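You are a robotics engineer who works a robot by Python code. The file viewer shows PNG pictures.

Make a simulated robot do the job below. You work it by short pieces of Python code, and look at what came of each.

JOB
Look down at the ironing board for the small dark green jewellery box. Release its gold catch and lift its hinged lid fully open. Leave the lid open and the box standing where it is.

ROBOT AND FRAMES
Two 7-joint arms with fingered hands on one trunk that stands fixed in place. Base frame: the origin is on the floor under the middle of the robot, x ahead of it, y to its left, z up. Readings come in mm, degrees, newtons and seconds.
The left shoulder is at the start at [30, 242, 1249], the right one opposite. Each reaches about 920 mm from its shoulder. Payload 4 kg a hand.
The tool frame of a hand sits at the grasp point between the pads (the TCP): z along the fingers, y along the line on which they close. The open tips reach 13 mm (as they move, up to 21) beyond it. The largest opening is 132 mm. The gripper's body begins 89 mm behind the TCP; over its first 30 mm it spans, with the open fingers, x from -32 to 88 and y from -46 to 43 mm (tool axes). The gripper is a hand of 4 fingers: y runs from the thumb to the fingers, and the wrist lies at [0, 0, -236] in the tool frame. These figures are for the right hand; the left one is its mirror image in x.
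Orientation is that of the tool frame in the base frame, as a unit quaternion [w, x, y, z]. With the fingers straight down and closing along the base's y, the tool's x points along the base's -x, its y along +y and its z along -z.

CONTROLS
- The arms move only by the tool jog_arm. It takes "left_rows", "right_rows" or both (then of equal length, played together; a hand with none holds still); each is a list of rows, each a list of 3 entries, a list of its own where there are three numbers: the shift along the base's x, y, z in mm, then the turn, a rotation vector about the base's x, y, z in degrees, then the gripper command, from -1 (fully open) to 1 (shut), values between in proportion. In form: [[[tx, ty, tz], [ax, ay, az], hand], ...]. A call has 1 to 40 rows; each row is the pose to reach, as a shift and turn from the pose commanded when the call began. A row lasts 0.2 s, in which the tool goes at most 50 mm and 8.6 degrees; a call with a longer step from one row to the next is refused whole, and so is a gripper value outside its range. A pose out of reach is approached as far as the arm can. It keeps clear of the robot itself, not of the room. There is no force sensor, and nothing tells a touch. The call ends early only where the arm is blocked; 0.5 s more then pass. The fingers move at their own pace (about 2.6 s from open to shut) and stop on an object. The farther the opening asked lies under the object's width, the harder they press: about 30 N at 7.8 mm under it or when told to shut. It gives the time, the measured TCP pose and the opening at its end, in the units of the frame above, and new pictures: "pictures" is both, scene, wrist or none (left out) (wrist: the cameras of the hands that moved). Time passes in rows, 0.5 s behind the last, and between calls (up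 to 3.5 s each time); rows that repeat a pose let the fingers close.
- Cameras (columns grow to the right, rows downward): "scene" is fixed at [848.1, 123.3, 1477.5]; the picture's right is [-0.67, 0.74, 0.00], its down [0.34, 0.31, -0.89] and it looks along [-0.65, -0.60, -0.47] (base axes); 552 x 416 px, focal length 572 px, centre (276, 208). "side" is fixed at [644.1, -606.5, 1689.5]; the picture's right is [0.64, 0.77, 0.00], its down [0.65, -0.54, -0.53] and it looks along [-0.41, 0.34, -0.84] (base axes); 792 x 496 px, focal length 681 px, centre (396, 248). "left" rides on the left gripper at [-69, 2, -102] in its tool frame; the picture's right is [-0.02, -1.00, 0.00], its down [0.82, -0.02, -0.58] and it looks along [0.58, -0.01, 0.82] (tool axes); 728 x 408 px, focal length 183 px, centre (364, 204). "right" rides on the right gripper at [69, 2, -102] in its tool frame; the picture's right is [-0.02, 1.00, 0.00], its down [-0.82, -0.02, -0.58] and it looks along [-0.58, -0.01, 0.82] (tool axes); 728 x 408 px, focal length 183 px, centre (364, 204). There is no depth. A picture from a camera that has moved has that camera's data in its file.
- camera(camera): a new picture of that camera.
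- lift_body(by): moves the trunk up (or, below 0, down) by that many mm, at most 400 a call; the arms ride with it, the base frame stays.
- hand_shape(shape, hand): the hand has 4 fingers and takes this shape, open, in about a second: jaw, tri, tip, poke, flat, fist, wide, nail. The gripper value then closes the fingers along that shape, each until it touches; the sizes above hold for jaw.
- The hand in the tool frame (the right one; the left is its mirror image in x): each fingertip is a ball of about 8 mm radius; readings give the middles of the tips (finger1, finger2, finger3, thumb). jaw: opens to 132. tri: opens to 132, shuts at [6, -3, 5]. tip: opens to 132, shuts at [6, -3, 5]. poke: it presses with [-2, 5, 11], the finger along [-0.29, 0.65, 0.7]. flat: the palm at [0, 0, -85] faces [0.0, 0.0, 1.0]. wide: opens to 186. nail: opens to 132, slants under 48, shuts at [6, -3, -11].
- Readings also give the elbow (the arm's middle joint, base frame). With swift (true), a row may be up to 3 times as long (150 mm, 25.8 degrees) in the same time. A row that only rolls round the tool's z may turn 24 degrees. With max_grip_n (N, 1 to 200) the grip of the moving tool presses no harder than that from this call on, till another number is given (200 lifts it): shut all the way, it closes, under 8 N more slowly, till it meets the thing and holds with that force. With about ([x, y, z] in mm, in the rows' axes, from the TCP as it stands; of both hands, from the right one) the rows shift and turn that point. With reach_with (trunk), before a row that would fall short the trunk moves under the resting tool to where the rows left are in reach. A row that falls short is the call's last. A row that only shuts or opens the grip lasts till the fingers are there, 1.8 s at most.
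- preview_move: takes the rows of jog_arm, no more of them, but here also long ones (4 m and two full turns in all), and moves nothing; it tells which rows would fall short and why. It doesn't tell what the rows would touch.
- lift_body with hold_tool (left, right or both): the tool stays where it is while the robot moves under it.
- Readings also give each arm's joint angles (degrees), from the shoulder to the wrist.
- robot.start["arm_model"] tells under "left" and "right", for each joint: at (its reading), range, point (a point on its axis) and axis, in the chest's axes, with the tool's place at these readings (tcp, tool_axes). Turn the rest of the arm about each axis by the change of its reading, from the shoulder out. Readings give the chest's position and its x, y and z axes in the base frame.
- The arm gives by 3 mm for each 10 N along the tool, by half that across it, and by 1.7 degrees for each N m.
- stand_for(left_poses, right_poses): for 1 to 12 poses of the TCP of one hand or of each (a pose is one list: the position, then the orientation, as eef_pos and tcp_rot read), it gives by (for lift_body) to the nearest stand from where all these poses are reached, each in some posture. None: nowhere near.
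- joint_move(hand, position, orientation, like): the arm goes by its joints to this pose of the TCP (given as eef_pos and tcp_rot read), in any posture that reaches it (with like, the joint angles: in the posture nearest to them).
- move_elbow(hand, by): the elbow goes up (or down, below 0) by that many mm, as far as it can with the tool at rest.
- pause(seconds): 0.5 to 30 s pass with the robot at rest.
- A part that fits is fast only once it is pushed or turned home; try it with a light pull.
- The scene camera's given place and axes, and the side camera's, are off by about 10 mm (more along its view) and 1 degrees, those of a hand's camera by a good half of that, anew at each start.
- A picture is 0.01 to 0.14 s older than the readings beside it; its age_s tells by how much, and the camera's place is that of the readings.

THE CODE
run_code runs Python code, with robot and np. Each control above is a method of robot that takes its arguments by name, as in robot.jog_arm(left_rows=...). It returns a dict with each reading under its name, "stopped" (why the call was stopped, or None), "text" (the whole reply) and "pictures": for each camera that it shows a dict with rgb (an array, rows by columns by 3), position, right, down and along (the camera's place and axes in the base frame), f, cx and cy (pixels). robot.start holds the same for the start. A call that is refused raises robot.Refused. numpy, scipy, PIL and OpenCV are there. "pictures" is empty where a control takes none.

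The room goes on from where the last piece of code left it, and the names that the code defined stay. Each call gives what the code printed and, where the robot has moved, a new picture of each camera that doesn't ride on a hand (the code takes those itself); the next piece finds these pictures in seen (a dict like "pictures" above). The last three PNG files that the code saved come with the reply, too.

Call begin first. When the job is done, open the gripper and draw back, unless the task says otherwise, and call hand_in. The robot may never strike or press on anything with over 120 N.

Request:
begin()

```text
The code runs in /workdir/runs/start0.
clock: 0.0
left_eef_pos: [467.5, -57.5, 1223.6]
left_tcp_rot: [0.0, 0.001, 1.0, 0.0]
left_gripper_width: 131.8
left_shape: jaw
left_fingertips: [[-17.6, 73.6, 4.8], [18.3, 74.0, 5.3], [17.9, -74.6, 5.1], [-17.9, -73.8, 5.6]]
left_joint angles: [112.2, 4.7, -81.7, 76.9, -72.3, 103.7, -14.2]
left_elbow: [361.9, 240.2, 1375.2]
right_eef_pos: [395.6, -455.1, 1256.4]
right_tcp_rot: [0.0, 0.0, 1.0, 0.001]
right_gripper_width: 131.8
right_shape: jaw
right_fingertips: [[18.3, 74.4, 4.6], [-17.8, 73.2, 4.3], [-17.8, -73.8, 5.3], [18.3, -73.4, 5.1]]
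right_joint angles: [-1.0, 129.5, 11.1, 99.0, -50.0, 89.7, 104.0]
right_elbow: [71.8, -512.1, 1477.8]
trunk travel left (down, up): [-475.0, 280.0]
chest position: [11.3, -0.6, 1248.7]
chest axes: [[0.9993, 0.0, -0.0374], [0.0, 1.0, 0.0001], [0.0374, -0.0001, 0.9993]]
at 0 s; pictures: scene, side
```

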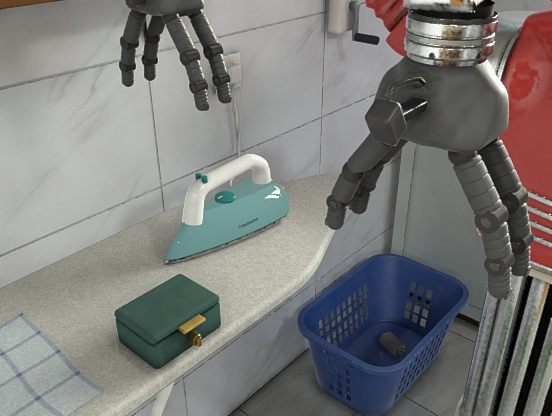

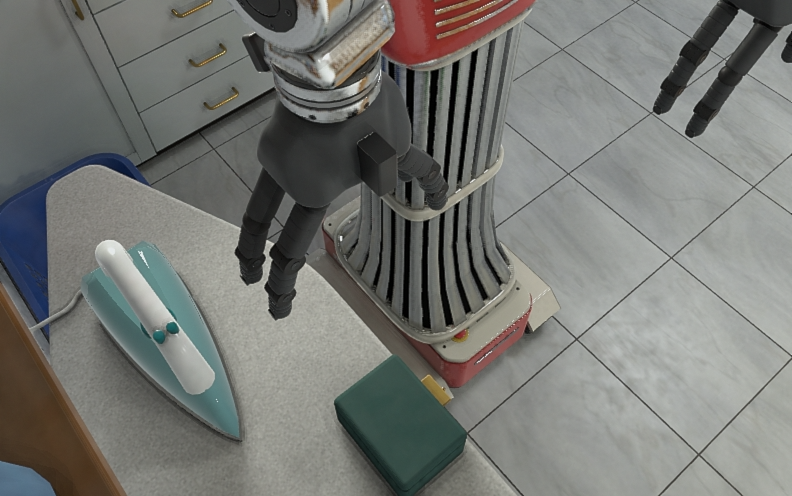

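```python
from PIL import Image
import cv2, json
print(robot.start.keys())
P=robot.start['pictures']
for k,v in P.items():
    print(k,{a:b for a,b in v.items() if a!='rgb'}, v['rgb'].shape)
def crop(p,box,s,name):
    im=Image.fromarray(np.asarray(p['rgb']).astype('uint8')).crop(box)
    im=im.resize((im.width*s,im.height*s),Image.BICUBIC); im.save(name); return im
crop(P['scene'],(100,260,240,380),7,'a.png')
crop(P['side'],(320,340,480,496),6,'b.png')
r=robot.camera(camera='right'); l=robot.camera(camera='left')
print(r['text'])
a=r['pictures']['right']['rgb']; b=l['pictures']['left']['rgb']
Image.fromarray(np.vstack([a,b])).save('c.png')
print(robot.start['arm_model'])
```

```text
dict_keys(['stopped', 'text', 'clock', 'left_eef_pos', 'left_tcp_rot', 'left_gripper_width', 'left_shape', 'left_fingertips', 'left_joint angles', 'left_elbow', 'right_eef_pos', 'right_tcp_rot', 'right_gripper_width', 'right_shape', 'right_fingertips', 'right_joint angles', 'right_elbow', 'trunk travel left (down, up)', 'chest position', 'chest axes', 'pictures', 'arm_model'])
scene {'position': array([ 848.1,  123.3, 1477.5]), 'right': array([-0.6742,  0.7386,  0.    ]), 'down': array([ 0.3437,  0.3138, -0.8851]), 'along': array([-0.6537, -0.5967, -0.4654]), 'f': 571.5, 'cx': 276.0, 'cy': 208.0, 'age_s': 0.023} (416, 552, 3)
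right {'position': array([ 326.3, -455.2, 1359.4]), 'right': array([ 0.0268,  0.9996, -0.0022]), 'down': array([ 0.8173, -0.0206,  0.5758]), 'along': array([ 0.5756, -0.0172, -0.8176]), 'f': 183.4, 'cx': 364.0, 'cy': 204.0, 'age_s': 0.037} (408, 728, 3)
left {'position': array([ 538.7,  -54.7, 1324.6]), 'right': array([ 0.0242, -0.9997, -0.0012]), 'down': array([-0.8157, -0.0204,  0.5781]), 'along': array([-0.5779, -0.0131, -0.816 ]), 'f': 183.4, 'cx': 364.0, 'cy': 204.0, 'age_s': 0.036} (408, 728, 3)
side {'position': array([ 644.1, -606.5, 1689.5]), 'right': array([0.6359, 0.7718, 0.    ]), 'down': array([ 0.6521, -0.5374, -0.5348]), 'along': array([-0.4127,  0.3401, -0.845 ]), 'f': 681.4, 'cx': 396.0, 'cy': 248.0, 'age_s': 0.021} (496, 792, 3)
taken
{'left': {'at': [112.19, 4.66, -81.68, 76.9, -72.3, 103.72, -14.19], 'range': [[-66.0, 170.0], [-23.0, 147.0], [-147.0, 147.0], [2.0, 144.0], [-164.0, 164.0], [-115.0, 115.0], [-172.0, 172.0]], 'point': [[19.0, 170.5, 1.5], [19.0, 242.5, 1.5], [116.9, 251.1, 41.5], [345.8, 240.8, 139.9], [397.3, 151.7, 175.7], [447.9, -57.4, 230.2], [450.1, -57.4, 175.3]], 'axis': [[0.0, -1.0, 0.0001], [-0.3784, 0.0001, 0.9256], [-0.9226, -0.0813, -0.3771], [0.3853, -0.1442, -0.9115], [-0.2283, 0.9421, -0.2456], [0.9689, 0.2445, 0.0373], [-0.0383, -0.0005, 0.9993]], 'slides': [False, False, False, False, False, False, False], 'tcp': [457.0, -57.3, -6.0], 'tool_axes': [[-0.9993, 0.0007, -0.0383], [0.0007, 1.0, 0.0005], [0.0383, 0.0005, -0.9993]]}, 'right': {'at': [-0.99, 129.52, 11.07, 98.98, -50.04, 89.66, 104.02], 'range': [[-66.0, 170.0], [-23.0, 147.0], [-147.0, 147.0], [2.0, 144.0], [-164.0, 164.0], [-115.0, 115.0], [-172.0, 172.0]], 'point': [[19.0, -170.3, 1.5], [19.0, -242.3, 1.5], [20.1, -324.2, 69.0], [53.1, -511.3, 230.5], [159.5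, -509.1, 253.8], [374.7, -455.6, 260.6], [376.8, -455.6, 205.7]], 'axis': [[0.0, -1.0, 0.0001], [-0.9999, 0.0, 0.0166], [0.0105, -0.7714, 0.6362], [-0.1794, 0.6245, 0.7601], [0.97, 0.241, 0.0309], [-0.2408, 0.9705, -0.0093], [0.0379, -0.0002, -0.9993]], 'slides': [False, False, False, False, False, False, False], 'tcp': [383.7, -455.6, 24.5], 'tool_axes': [[-0.9993, 0.0013, -0.0379], [0.0013, 1.0, -0.0001], [0.0379, -0.0002, -0.9993]]}}
at 0 s; pictures: a.png, b.png, c.png
```

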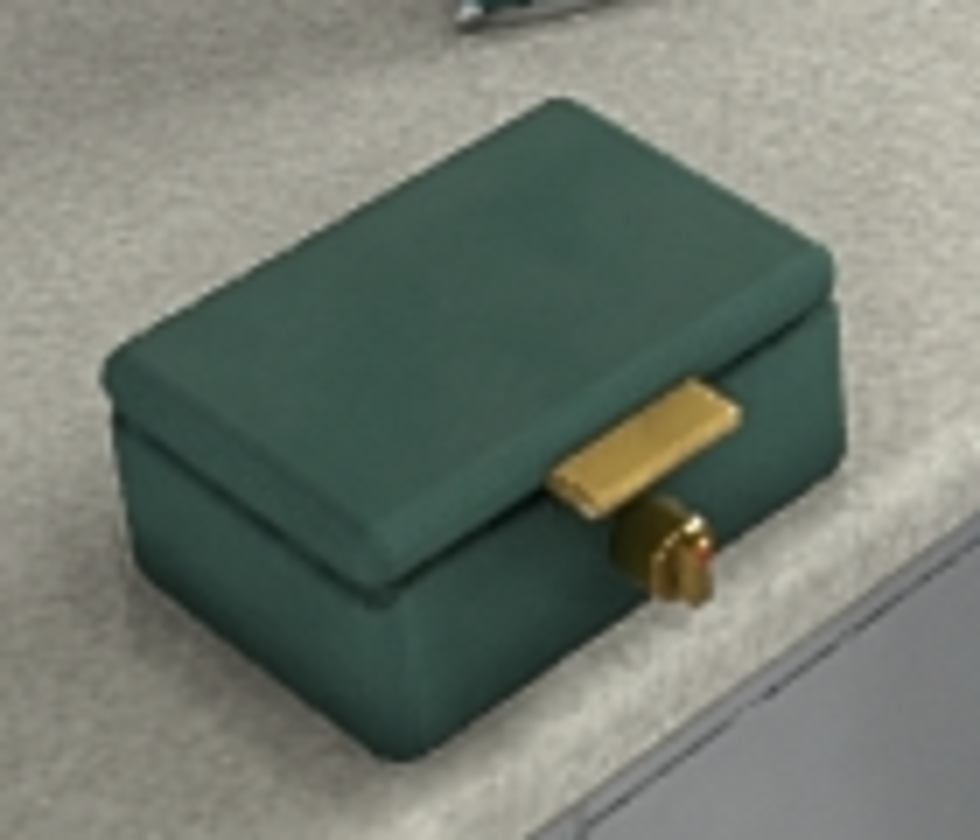

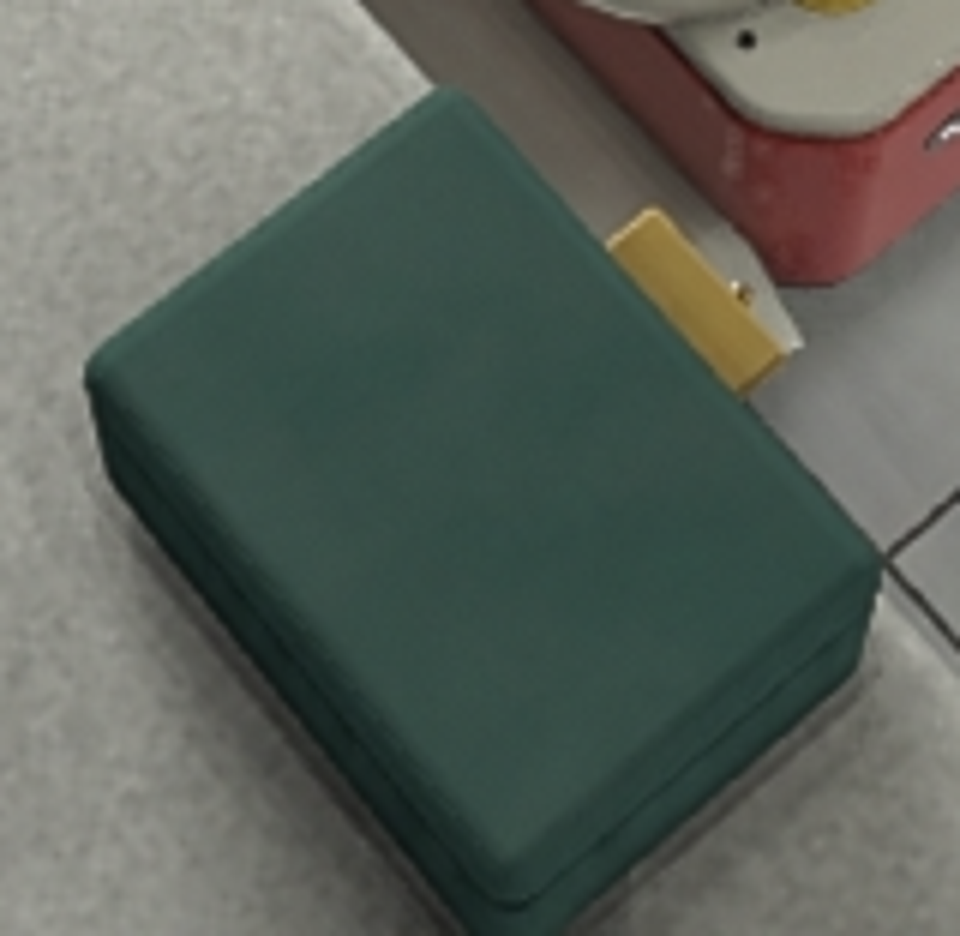

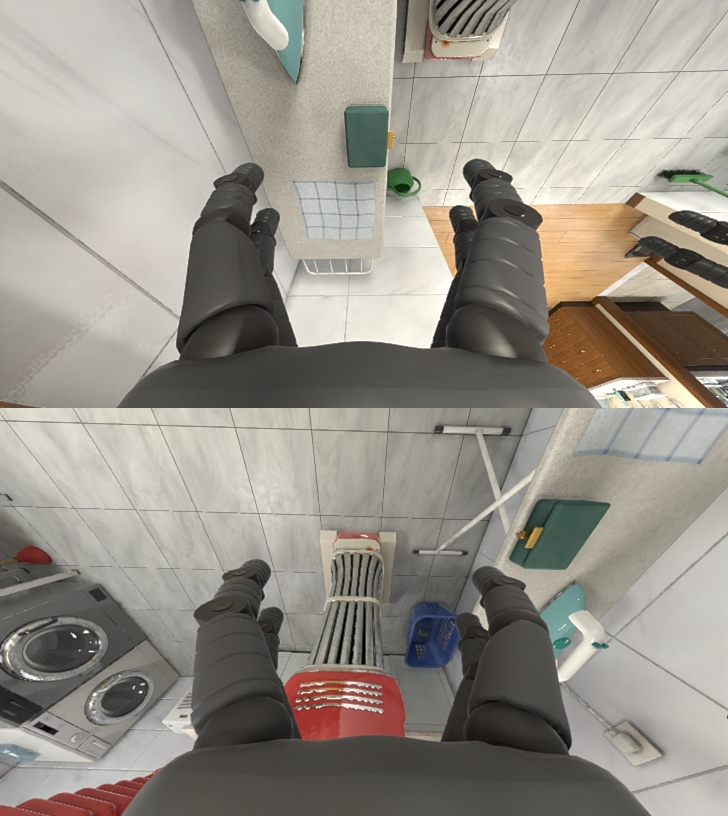

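```python
def ray(p,u,v):
    d=np.array(p['along'])+np.array(p['right'])*(u-p['cx'])/p['f']+np.array(p['down'])*(v-p['cy'])/p['f']
    return np.array(p['position'],float),d/np.linalg.norm(d)
def tri(*obs):
    A=np.zeros((3,3));b=np.zeros(3);R=[]
    for p,u,v in obs:
        o,d=ray(p,u,v);M=np.eye(3)-np.outer(d,d);A+=M;b+=M@o;R.append((o,M))
    x=np.linalg.solve(A,b)
    return x.round(1),[round(float(np.linalg.norm(M@(x-o))),1) for o,M in R]
def proj(p,X):
    d=np.array(X,float)-p['position'];z=d@p['along']
    return np.array([p['cx']+p['f']*(d@p['right'])/z,p['cy']+p['f']*(d@p['down'])/z])
def onz(p,u,v,z):
    o,d=ray(p,u,v);return (o+d*(z-o[2])/d[2]).round(1)
S,D=P['scene'],P['side']
print('-x-y',tri((S,180,274.5),(D,335.5,401.7)))
print('-x+y',tri((S,218.5,296.4),(D,394.5,355.5)))
print('+x+y',tri((S,153.6,335.7),(D,466,433.3)))
print('+x-y',tri((S,116,312.1),(D,405,483.3)))
print('tab -x',tri((S,100+741/7,260+408/7),(D,320+652/6,340+208/6)))
print('tab +x',tri((S,100+595/7,260+505/7),(D,320+790/6,340+352/6)))
print('red',tri((S,100+704/7,260+555/7),(D,320+745/6,340+293/6)))
crop(P['right'],(330,90,420,180),10,'a.png')
crop(P['left'],(490,70,630,180),8,'b.png')
```

```text
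-x-y (array([ 400.2, -492.8,  965.6]), [2.4, 2.4])
-x+y (array([ 398. , -407.1,  964.2]), [3.3, 3.3])
+x+y (array([ 517.1, -405.6,  965.5]), [2.8, 2.8])
+x-y (array([ 517.5, -490.2,  962.4]), [0.1, 0.1])
tab -x (array([ 438.5, -390. ,  956.6]), [3.1, 3.1])
tab +x (array([ 476.9, -389. ,  956.2]), [2.4, 2.4])
red (array([ 457.4, -381.3,  935.2]), [2.9, 2.9])
at 0 s; pictures: a.png, b.png
```

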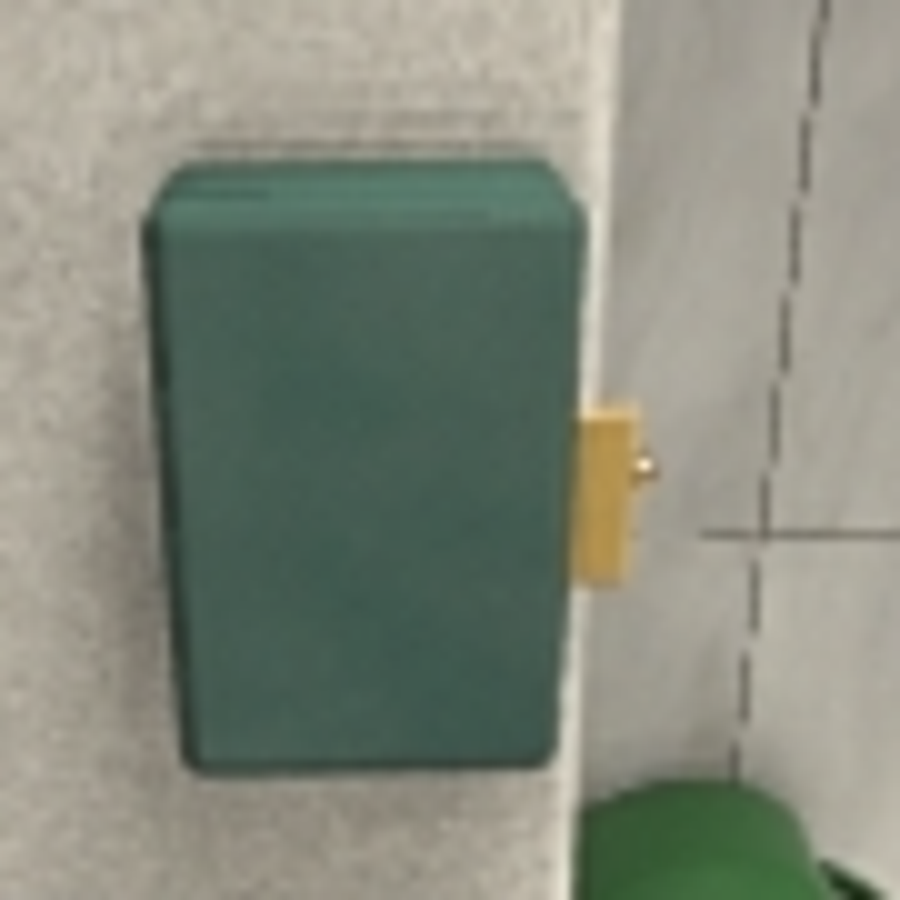

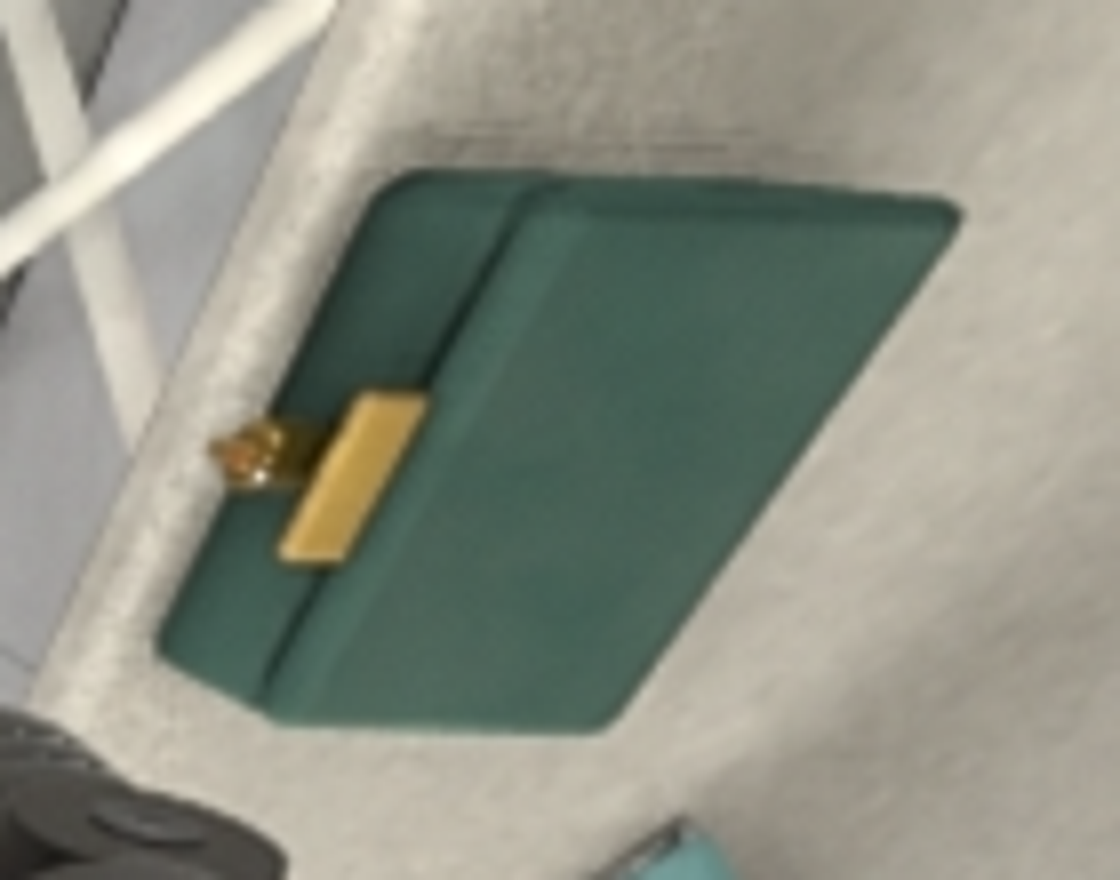

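```python
from scipy.spatial.transform import Rotation as Rot
def q2R(q): return Rot.from_quat([q[1],q[2],q[3],q[0]])
def R2q(R):
    q=R.as_quat(); return [float(q[3]),float(q[0]),float(q[1]),float(q[2])]
def frame(z,y):
    z=np.array(z,float);z/=np.linalg.norm(z);y=np.array(y,float);y-=z*(y@z);y/=np.linalg.norm(y)
    return Rot.from_matrix(np.column_stack([np.cross(y,z),y,z]))
last=dict(robot.start)
def upd(r):
    global last
    for k,v in r.items():
        if k!='pictures': last[k]=v
    return r
def pose(h): return np.array(last[h+'_eef_pos'],float),q2R(last[h+'_tcp_rot'])
RL=frame([0,-1,0],[1,0,0])
print(RL.as_matrix().round(2))
ps=[]
for a in (0,90,-90):
    R=Rot.from_rotvec([0,a,0],degrees=True)*RL
    p=[457,-385,928]+R2q(R)
    ps.append(p)
    try:
        r=robot.stand_for(left_poses=[p]); print(a,r['text'])
    except Exception as e: print(e)
print('board',tri((S,100+400/7,260+762/7),(S,100+400/7,260+762/7),(P['left'],490+385/8,70+185/8)))
print('iron tip',tri((S,166,262),(D,241,439)), 'iron handle front', tri((S,200,176),(D,172,328)))
for z in (905,):
  for uv in [(330,268),(380,333),(470,436),(520,490)]: print(onz(D,*uv,z))
```

```text
[[ 0.  1.  0.]
 [ 0.  0. -1.]
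 [-1.  0.  0.]]
0 by: -300.0
90 by: -300.0
-90 by: -300.0
board (array([ 517.4, -399.3,  909.6]), [2.6, 2.6, 5.3])
iron tip (array([ 352.7, -595. ,  921.3]), [2.1, 2.1]) iron handle front (array([ 265.4, -590. , 1060.9]), [1.1, 1.1])
[ 229.2 -379.   905. ]
[ 346.1 -387.1  905. ]
[ 514.7 -388.6  905. ]
[ 594.5 -386.9  905. ]
at 0 s; pictures: scene, side
```

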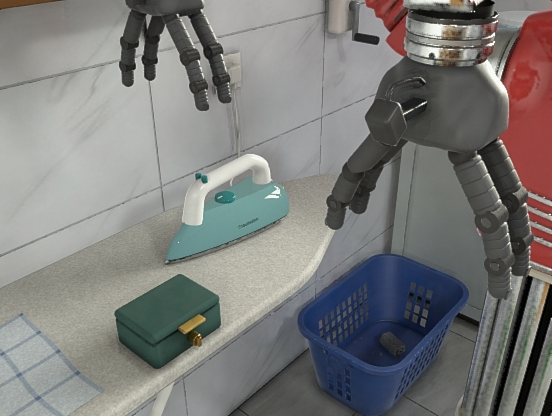

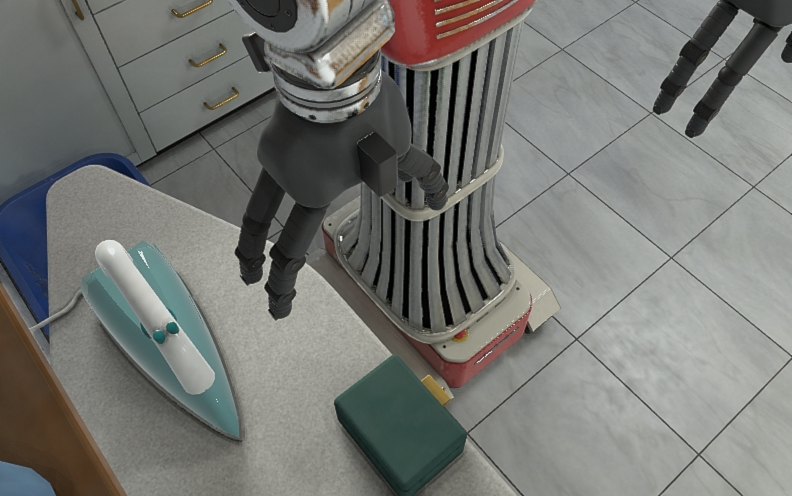

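```python
for z in (1250,1350,1450):
    print(z,onz(D,0,280,z),onz(D,125,496,z),onz(S,0,8,z),onz(S,60,0,z))
r=upd(robot.lift_body(by=-120)); print(r['text'])
```

```text
1250 [ 264.4 -674.  1250. ] [ 463.1 -675.2 1250. ] [  192.8 -1430.7  1250. ] [   16.  -1448.9  1250. ]
1350 [ 350.8 -658.7 1350. ] [ 504.2 -659.5 1350. ] [ 480.8 -747.6 1350. ] [ 381.8 -757.8 1350. ]
1450 [ 437.2 -643.3 1450. ] [ 545.4 -643.9 1450. ] [ 768.9  -64.5 1450. ] [ 747.5  -66.7 1450. ]
clock: 2.0
left_eef_pos: [467.8, -57.8, 1103.9]
left_tcp_rot: [0.0, 0.001, 1.0, 0.0]
left_gripper_width: 131.8
left_shape: jaw
left_fingertips: [[-17.6, 73.6, 4.8], [18.3, 74.0, 5.3], [17.9, -74.6, 5.1], [-17.9, -73.8, 5.6]]
left_joint angles: [112.9, 4.8, -76.0, 80.7, -75.3, 107.3, -9.8]
left_elbow: [387.7, 241.4, 1235.9]
right_eef_pos: [395.7, -456.3, 1137.0]
right_tcp_rot: [-0.001, 0.0, 1.0, 0.001]
right_gripper_width: 131.8
right_shape: jaw
right_fingertips: [[18.3, 74.4, 4.6], [-17.8, 73.2, 4.3], [-17.8, -73.8, 5.3], [18.3, -73.4, 5.1]]
right_joint angles: [8.2, 138.5, -0.7, 101.8, -42.0, 82.9, 97.5]
right_elbow: [70.8, -476.3, 1391.7]
trunk travel left (down, up): [-355.0, 400.0]
chest position: [28.2, -0.7, 1128.0]
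chest axes: [[0.9943, 0.0001, -0.1062], [0.0, 1.0, 0.0001], [0.1062, -0.0001, 0.9943]]
at 2 s; pictures: scene, side
```

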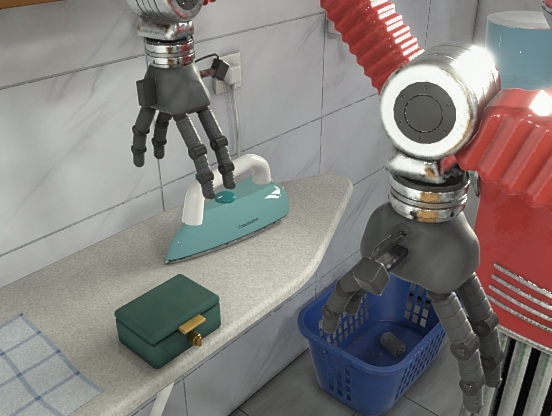

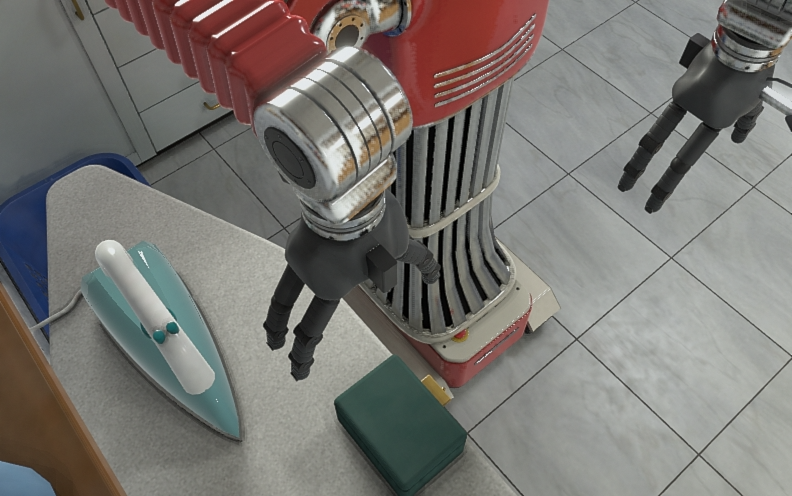

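```python
grip={'left':-1.0,'right':-1.0}
def mkrows(h,p,R,g=None,step=25,astep=6,start=None,nmin=1):
    p0,R0=start if start else pose(h)
    if R is None: R=R0
    dp=np.array(p,float)-p0; rv=(R*R0.inv()).as_rotvec(degrees=True)
    n=int(max(nmin,np.ceil(np.linalg.norm(dp)/step),np.ceil(np.linalg.norm(rv)/astep)))
    g=grip[h] if g is None else g
    return [[(dp*i/n).tolist(),(rv*i/n).tolist(),float(g)] for i in range(1,n+1)]
def prev(h,p,R):
    rows=mkrows(h,p,R)
    r=robot.preview_move(**{h+'_rows':rows}); print(r['text']); return r
prev('left',[457,-270,940],RL)
prev('left',[457,-385,928],RL)
```

```text
every row is in reach
left fingertips at the last pose, as now bent (base frame): [[530.0, -274.0, 958.0], [530.0, -275.0, 922.0], [382.0, -275.0, 923.0], [382.0, -275.0, 959.0]]
every row is in reach
left fingertips at the last pose, as now bent (base frame): [[530.0, -389.0, 946.0], [530.0, -390.0, 910.0], [382.0, -390.0, 911.0], [382.0, -390.0, 947.0]]
at 2 s; pictures: scene, side
```

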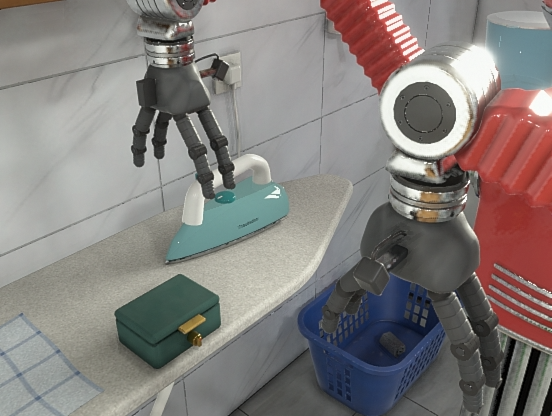

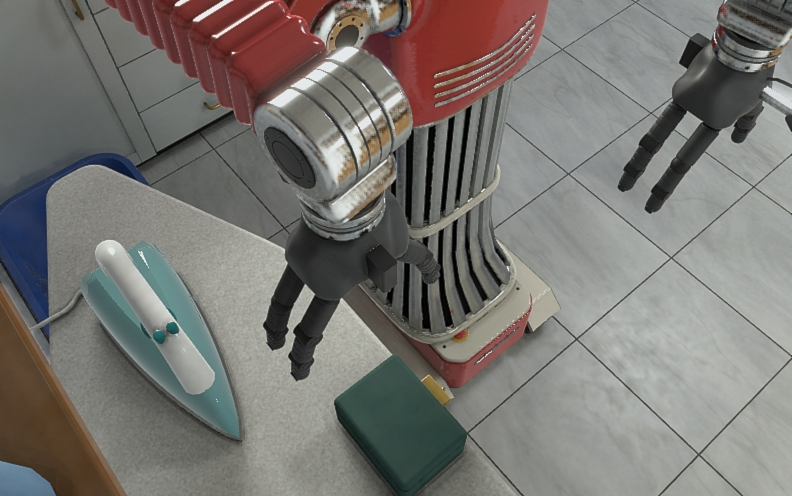

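```python
def show(h):
    p,R=pose(h); M=R.as_matrix()
    print(h,'pos',p,'z',M[:,2].round(3),'y',M[:,1].round(3),'w',last[h+'_gripper_width'],'J',last[h+'_joint angles'],'elbow',last[h+'_elbow'])
def goto(h,p,R=None,g=None,step=25,astep=6,pics='none',start=None,hold=0,**kw):
    rows=mkrows(h,p,R,g,step,astep,start)
    rows+= [rows[-1]]*hold
    assert len(rows)<=40,len(rows)
    if g is not None: grip[h]=g
    a={h+'_rows':rows}
    if pics!='none': a['pictures']=pics
    r=upd(robot.jog_arm(**a,**kw))
    if r['stopped']: print('STOPPED',r['stopped'],r['text'])
    show(h); return r
def cam(c): return robot.camera(camera=c)['pictures'][c]
def save(p,name,s=2): return crop(p,(0,0,p['rgb'].shape[1],p['rgb'].shape[0]),s,name)
goto('left',[457,-270,930],RL)
L1=cam('left'); save(L1,'a.png')
```

```text
left pos [ 455.5 -270.2  932.6] z [ 0.004 -1.     0.   ] y [1.    0.004 0.   ] w 131.8 J [77.7, 10.5, -99.2, 89.1, -140.7, -14.4, -58.5] elbow [381.7, 277.0, 1012.6]
at 7 s; pictures: scene, side, a.png
```

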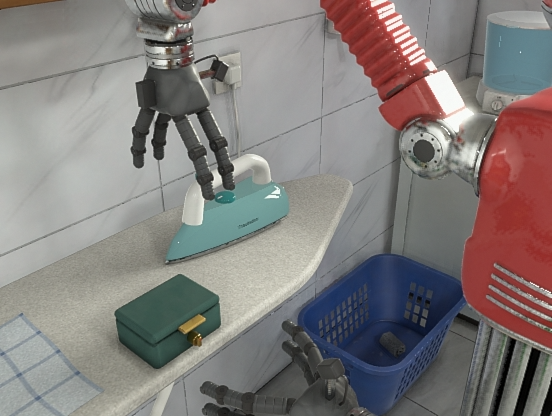

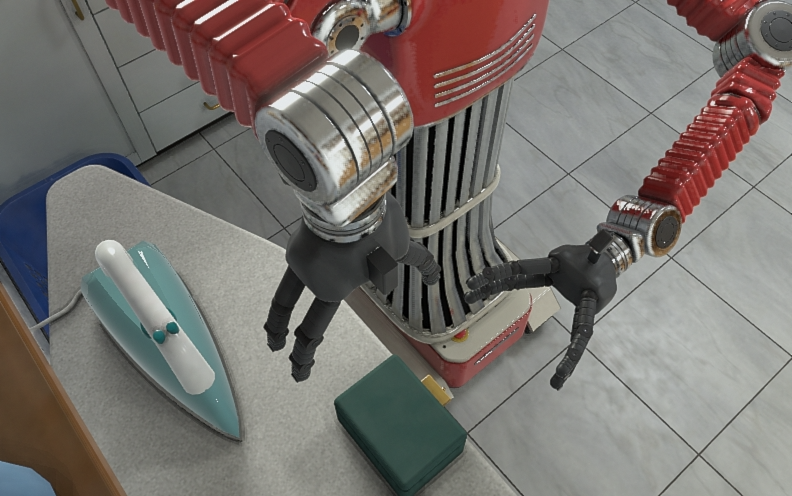

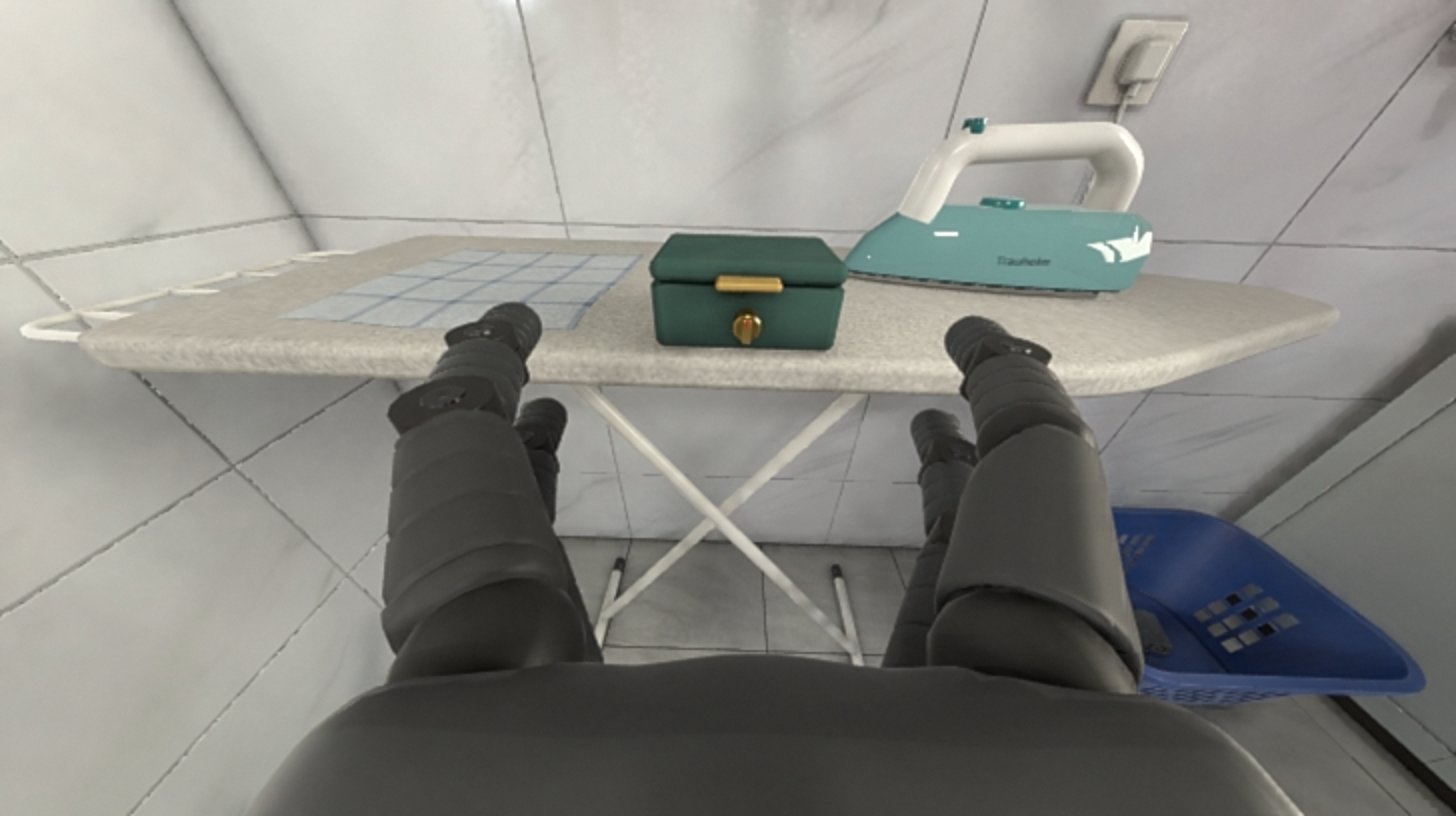

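```python
crop(L1,(315,105,435,195),9,'a.png')
r=upd(robot.hand_shape(shape='tip',hand='left')); print(r['left_fingertips'], r['left_gripper_width'])
goto('left',[457,-335,915],RL)
L2=cam('left'); save(L2,'b.png')
print(proj(L2,[457,-381,930]))
u,v=proj(L2,[457,-381,935]).astype(int)
crop(L2,(u-45,v-40,u+45,v+40),11,'c.png')
```

```text
[[-17.6, 73.6, 4.8], [18.3, 74.0, 5.3], [17.9, -74.6, 5.1], [-17.9, -73.8, 5.6]] 131.8
left pos [ 457.4 -333.2  914.5] z [-0.002 -1.     0.002] y [ 1.    -0.002 -0.004] w 131.8 J [76.4, -0.7, -100.7, 76.2, -140.3, -17.0, -57.9] elbow [377.6, 206.8, 1004.3]
[364.8730105  153.03280972]
at 9 s; pictures: scene, side, a.png, b.png, c.png
```

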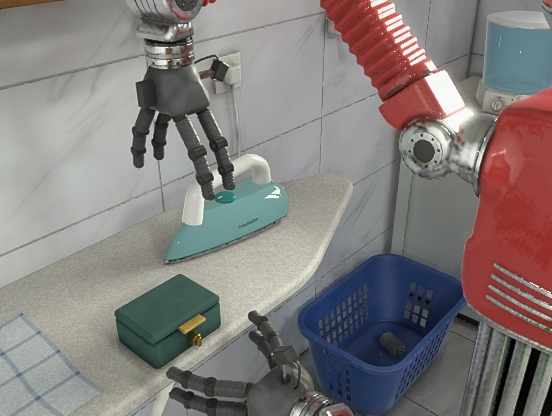

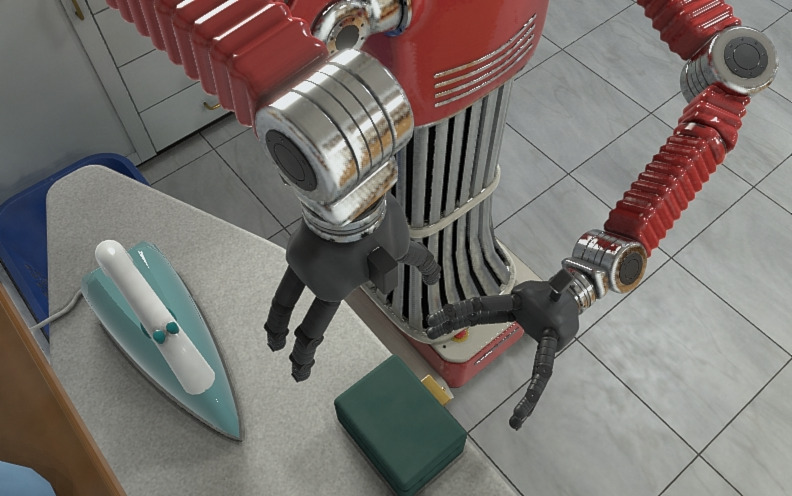

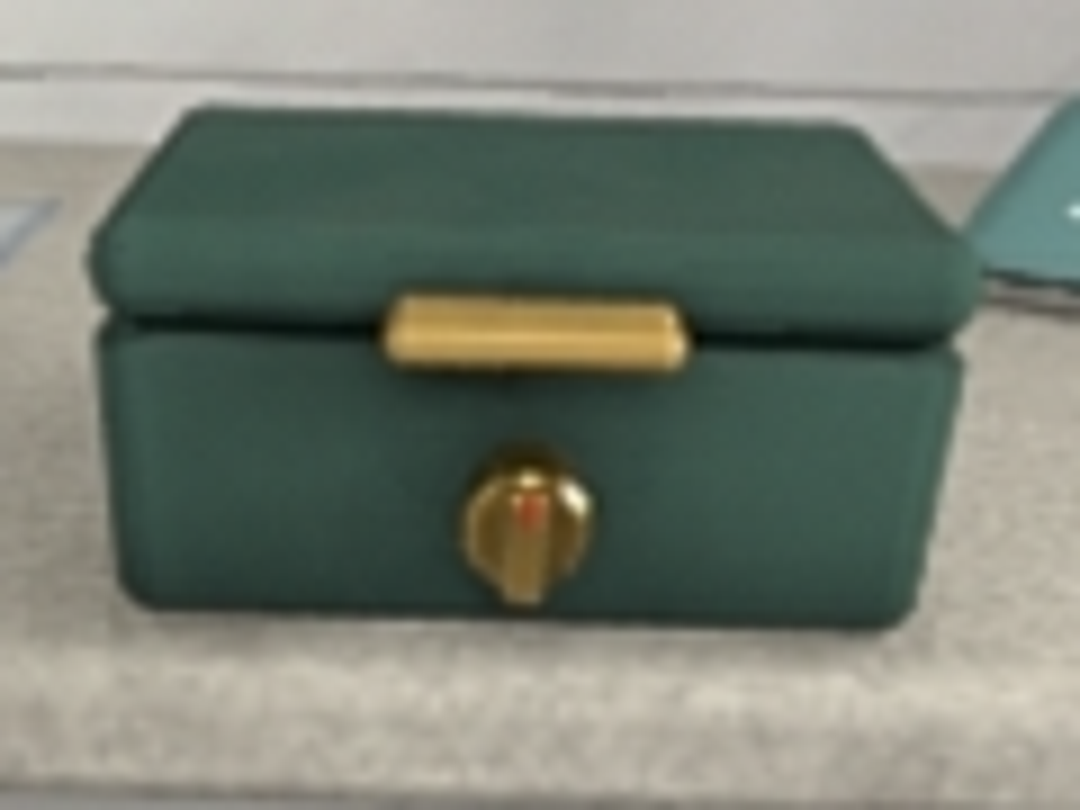

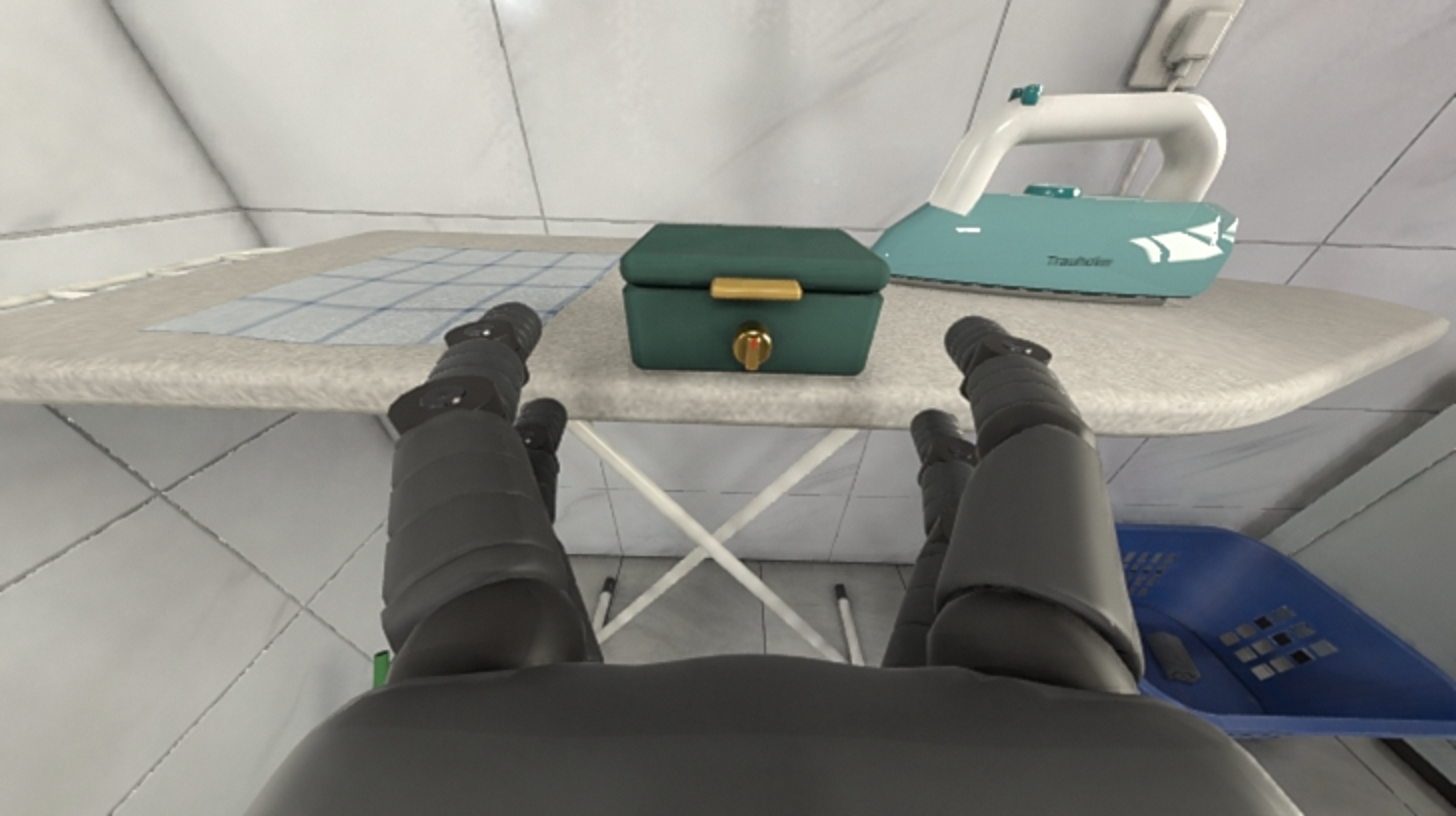

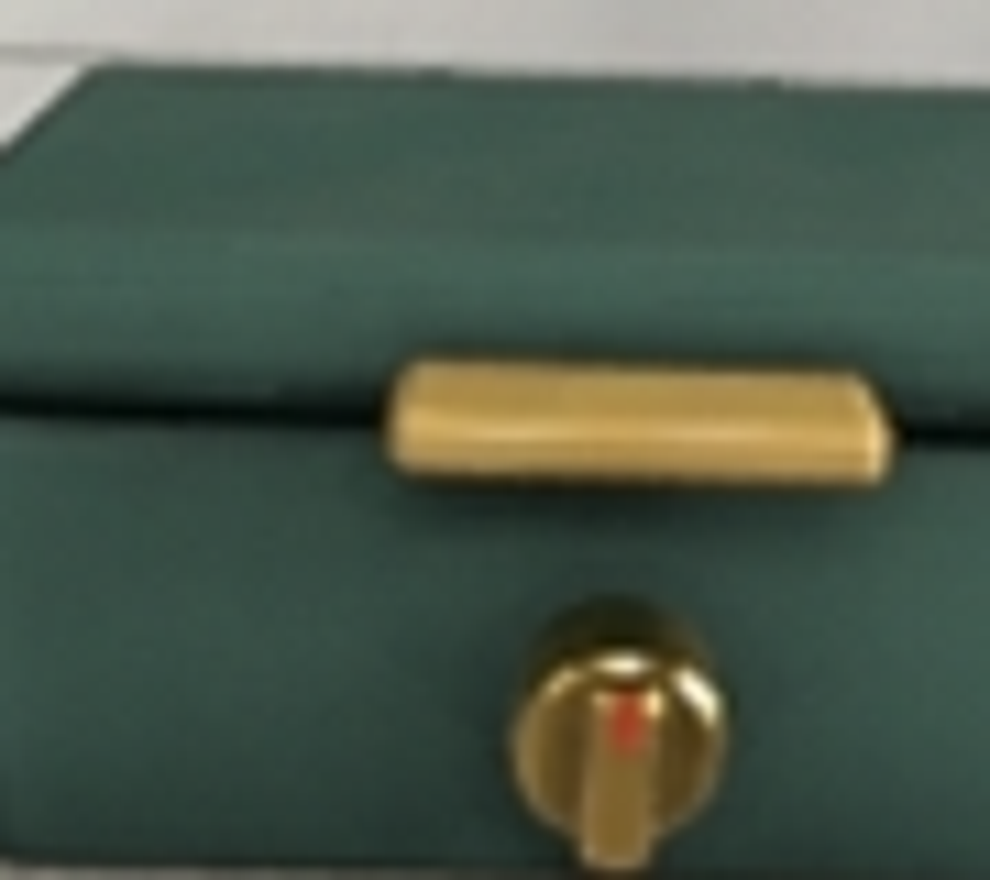

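```python
goto('left',[455,-320,925],RL)
for g in (0.5,0.65,0.8,0.9,1.0):
    p,R=pose('left')
    r=upd(robot.jog_arm(left_rows=[[[0,0,0],[0,0,0],g]])); grip['left']=g
    print(g,r['left_gripper_width'],r['left_fingertips'])
    if g==0.65: La=cam('left')
Lb=cam('left')
save(La,'a.png'); save(Lb,'b.png')
```

```text
left pos [ 454.1 -319.9  923.1] z [ 0.001 -1.     0.001] y [ 1.     0.001 -0.001] w 131.8 J [77.0, 2.1, -99.7, 80.4, -139.9, -15.2, -58.4] elbow [382.2, 225.7, 1006.4]
0.5 32.0 [[-17.4, 23.6, 4.3], [17.8, 24.1, 5.5], [18.0, -23.6, 5.4], [-18.1, -24.2, 4.7]]
0.65 21.8 [[-18.3, 14.6, 3.6], [17.4, 14.9, 4.7], [18.3, -15.1, 4.2], [-17.7, -16.6, 4.2]]
0.8 11.5 [[-18.1, 9.0, 3.1], [18.7, 9.0, 2.7], [18.7, -9.5, 2.8], [-17.5, -10.4, 3.2]]
0.9 5.3 [[-18.8, 7.9, 4.4], [17.5, 9.4, 4.5], [17.9, -9.1, 5.6], [-18.6, -10.0, 5.0]]
1.0 0.1 [[-18.1, 5.4, 3.8], [17.7, 5.0, 4.3], [18.0, -5.1, 4.4], [-18.3, -4.4, 5.0]]
at 16 s; pictures: scene, side, a.png, b.png
```

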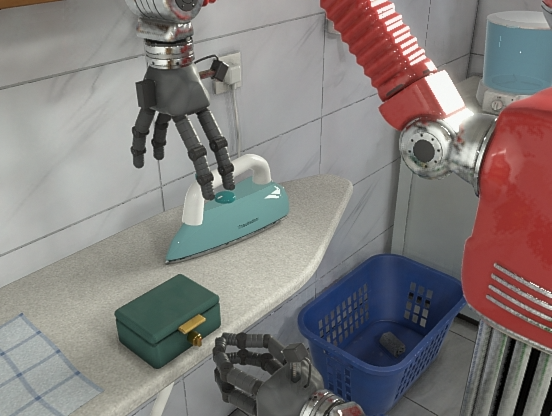

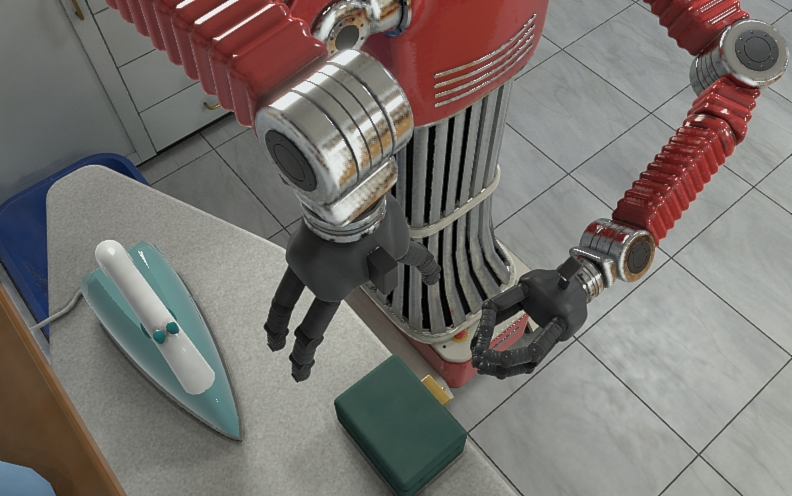

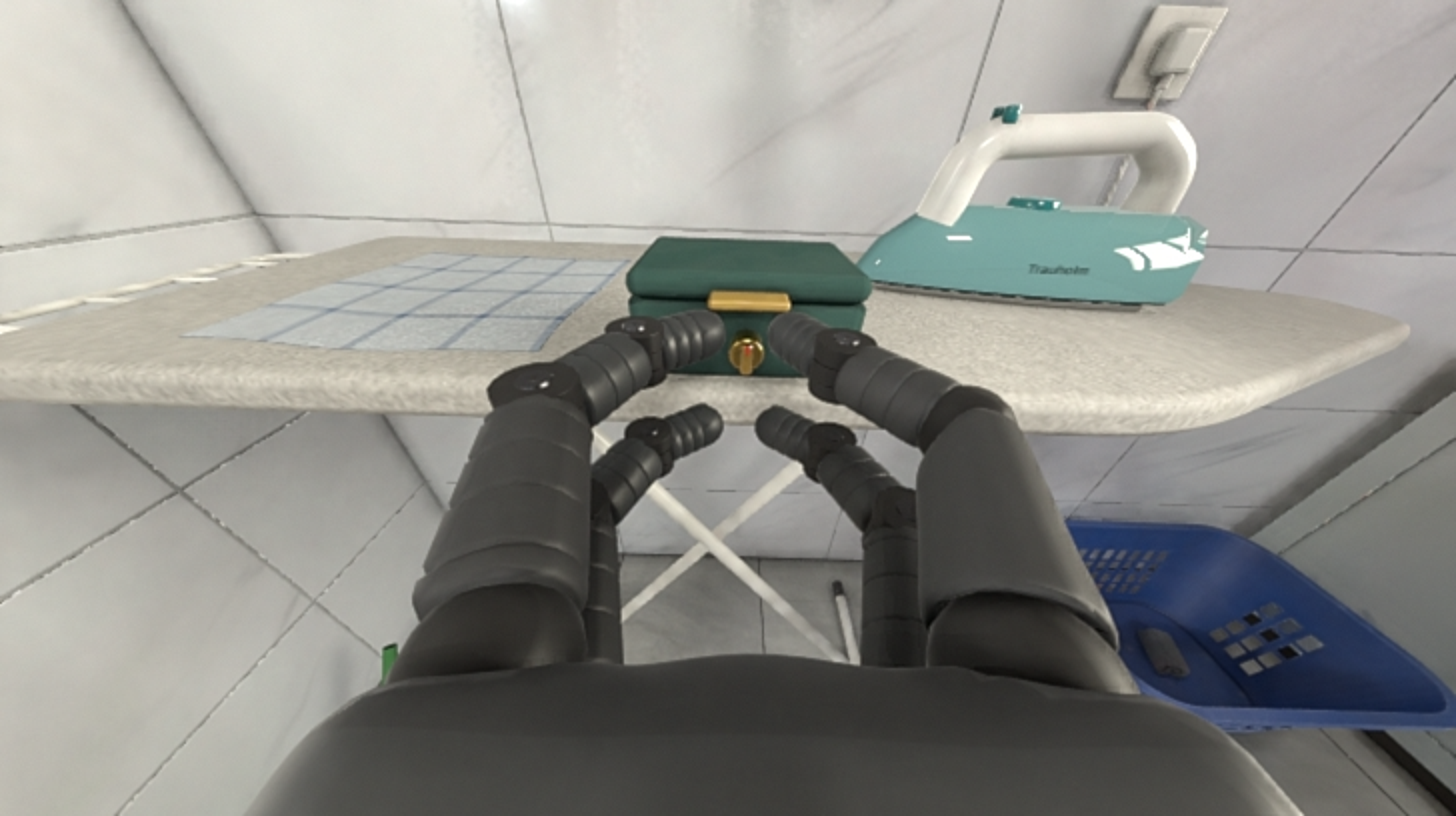

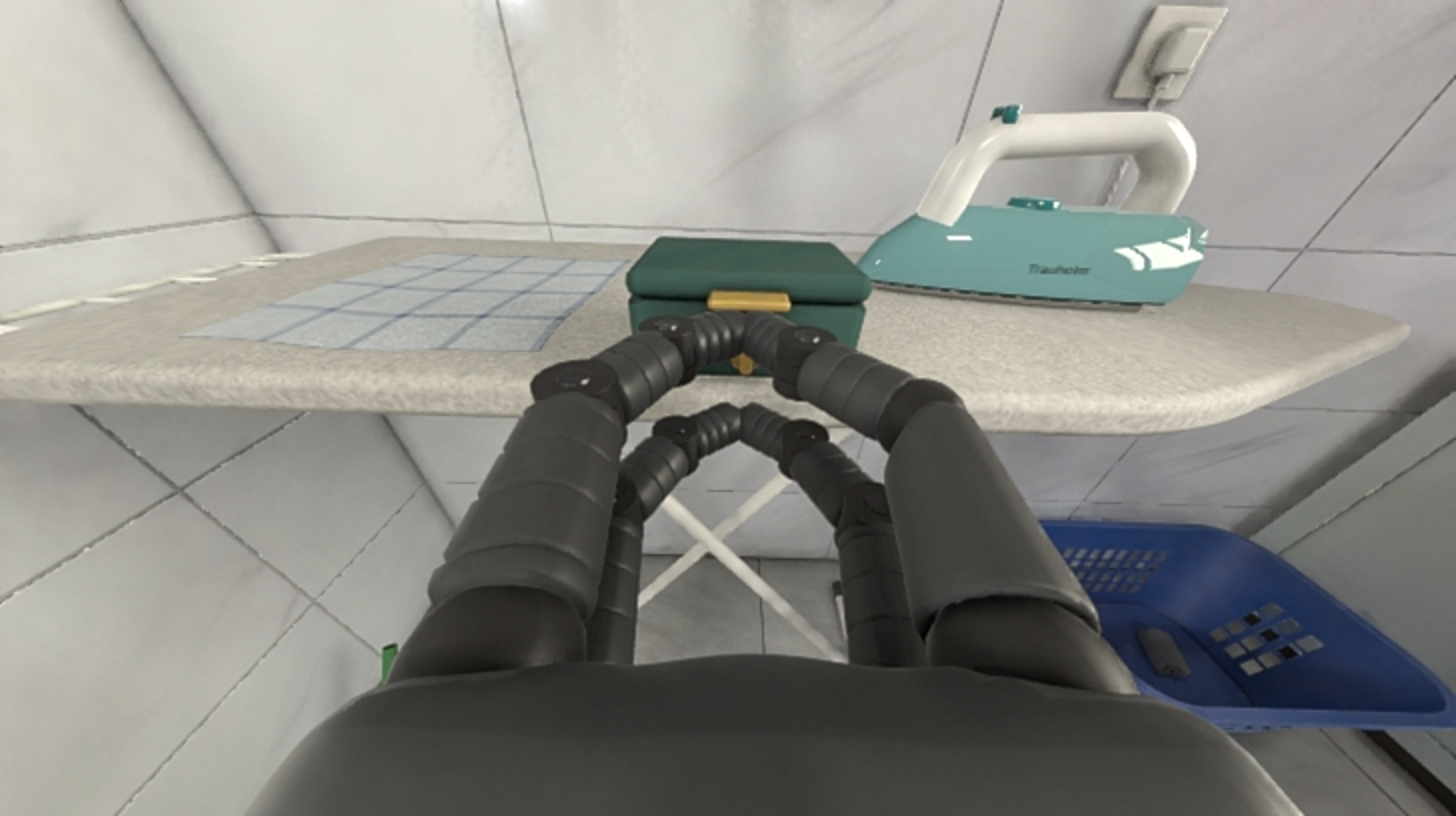

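```python
print(last['left_shape'])
PP=np.array([-18,0,4.0])
def LR(pitch,roll,yaw=0):
    return Rot.from_rotvec([0,0,yaw],degrees=True)*Rot.from_rotvec([0,roll,0],degrees=True)*Rot.from_rotvec([pitch,0,0],degrees=True)*RL
print(LR(25,0).as_matrix().round(2))
def tcp_for(pt,R,pp=PP): return np.array(pt,float)-R.apply(pp)
views=[]
def snap(name,c='left'):
    p=cam(c); p['name']=name; p['pose']=pose(c); views.append(p); return p
R=LR(25,0)
goto('left',tcp_for([452,-335,932],R),R,g=0.3,hold=3)
snap('p25r0')
for a in (90,-90):
    R=LR(25,a); prev('left',tcp_for([452,-335,932],R),R)
save(views[-1],'a.png')
```

```text
tip
[[ 0.    1.    0.  ]
 [ 0.42  0.   -0.91]
 [-0.91  0.   -0.42]]
left pos [ 453.8 -324.5  917.4] z [-0.005 -0.907 -0.421] y [ 1.    -0.005 -0.002] w 47.4 J [105.9, -7.0, -120.1, 83.5, -129.2, -7.1, -38.6] elbow [396.1, 175.4, 1171.4]
every row is in reach
left fingertips at the last pose, as now bent (base frame): [[451.0, -336.0, 902.0], [418.0, -321.0, 902.0], [418.0, -321.0, 962.0], [451.0, -337.0, 964.0]]
every row is in reach
left fingertips at the last pose, as now bent (base frame): [[452.0, -336.0, 963.0], [484.0, -321.0, 963.0], [484.0, -321.0, 903.0], [452.0, -337.0, 901.0]]
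at 18 s; pictures: scene, side, a.png
```

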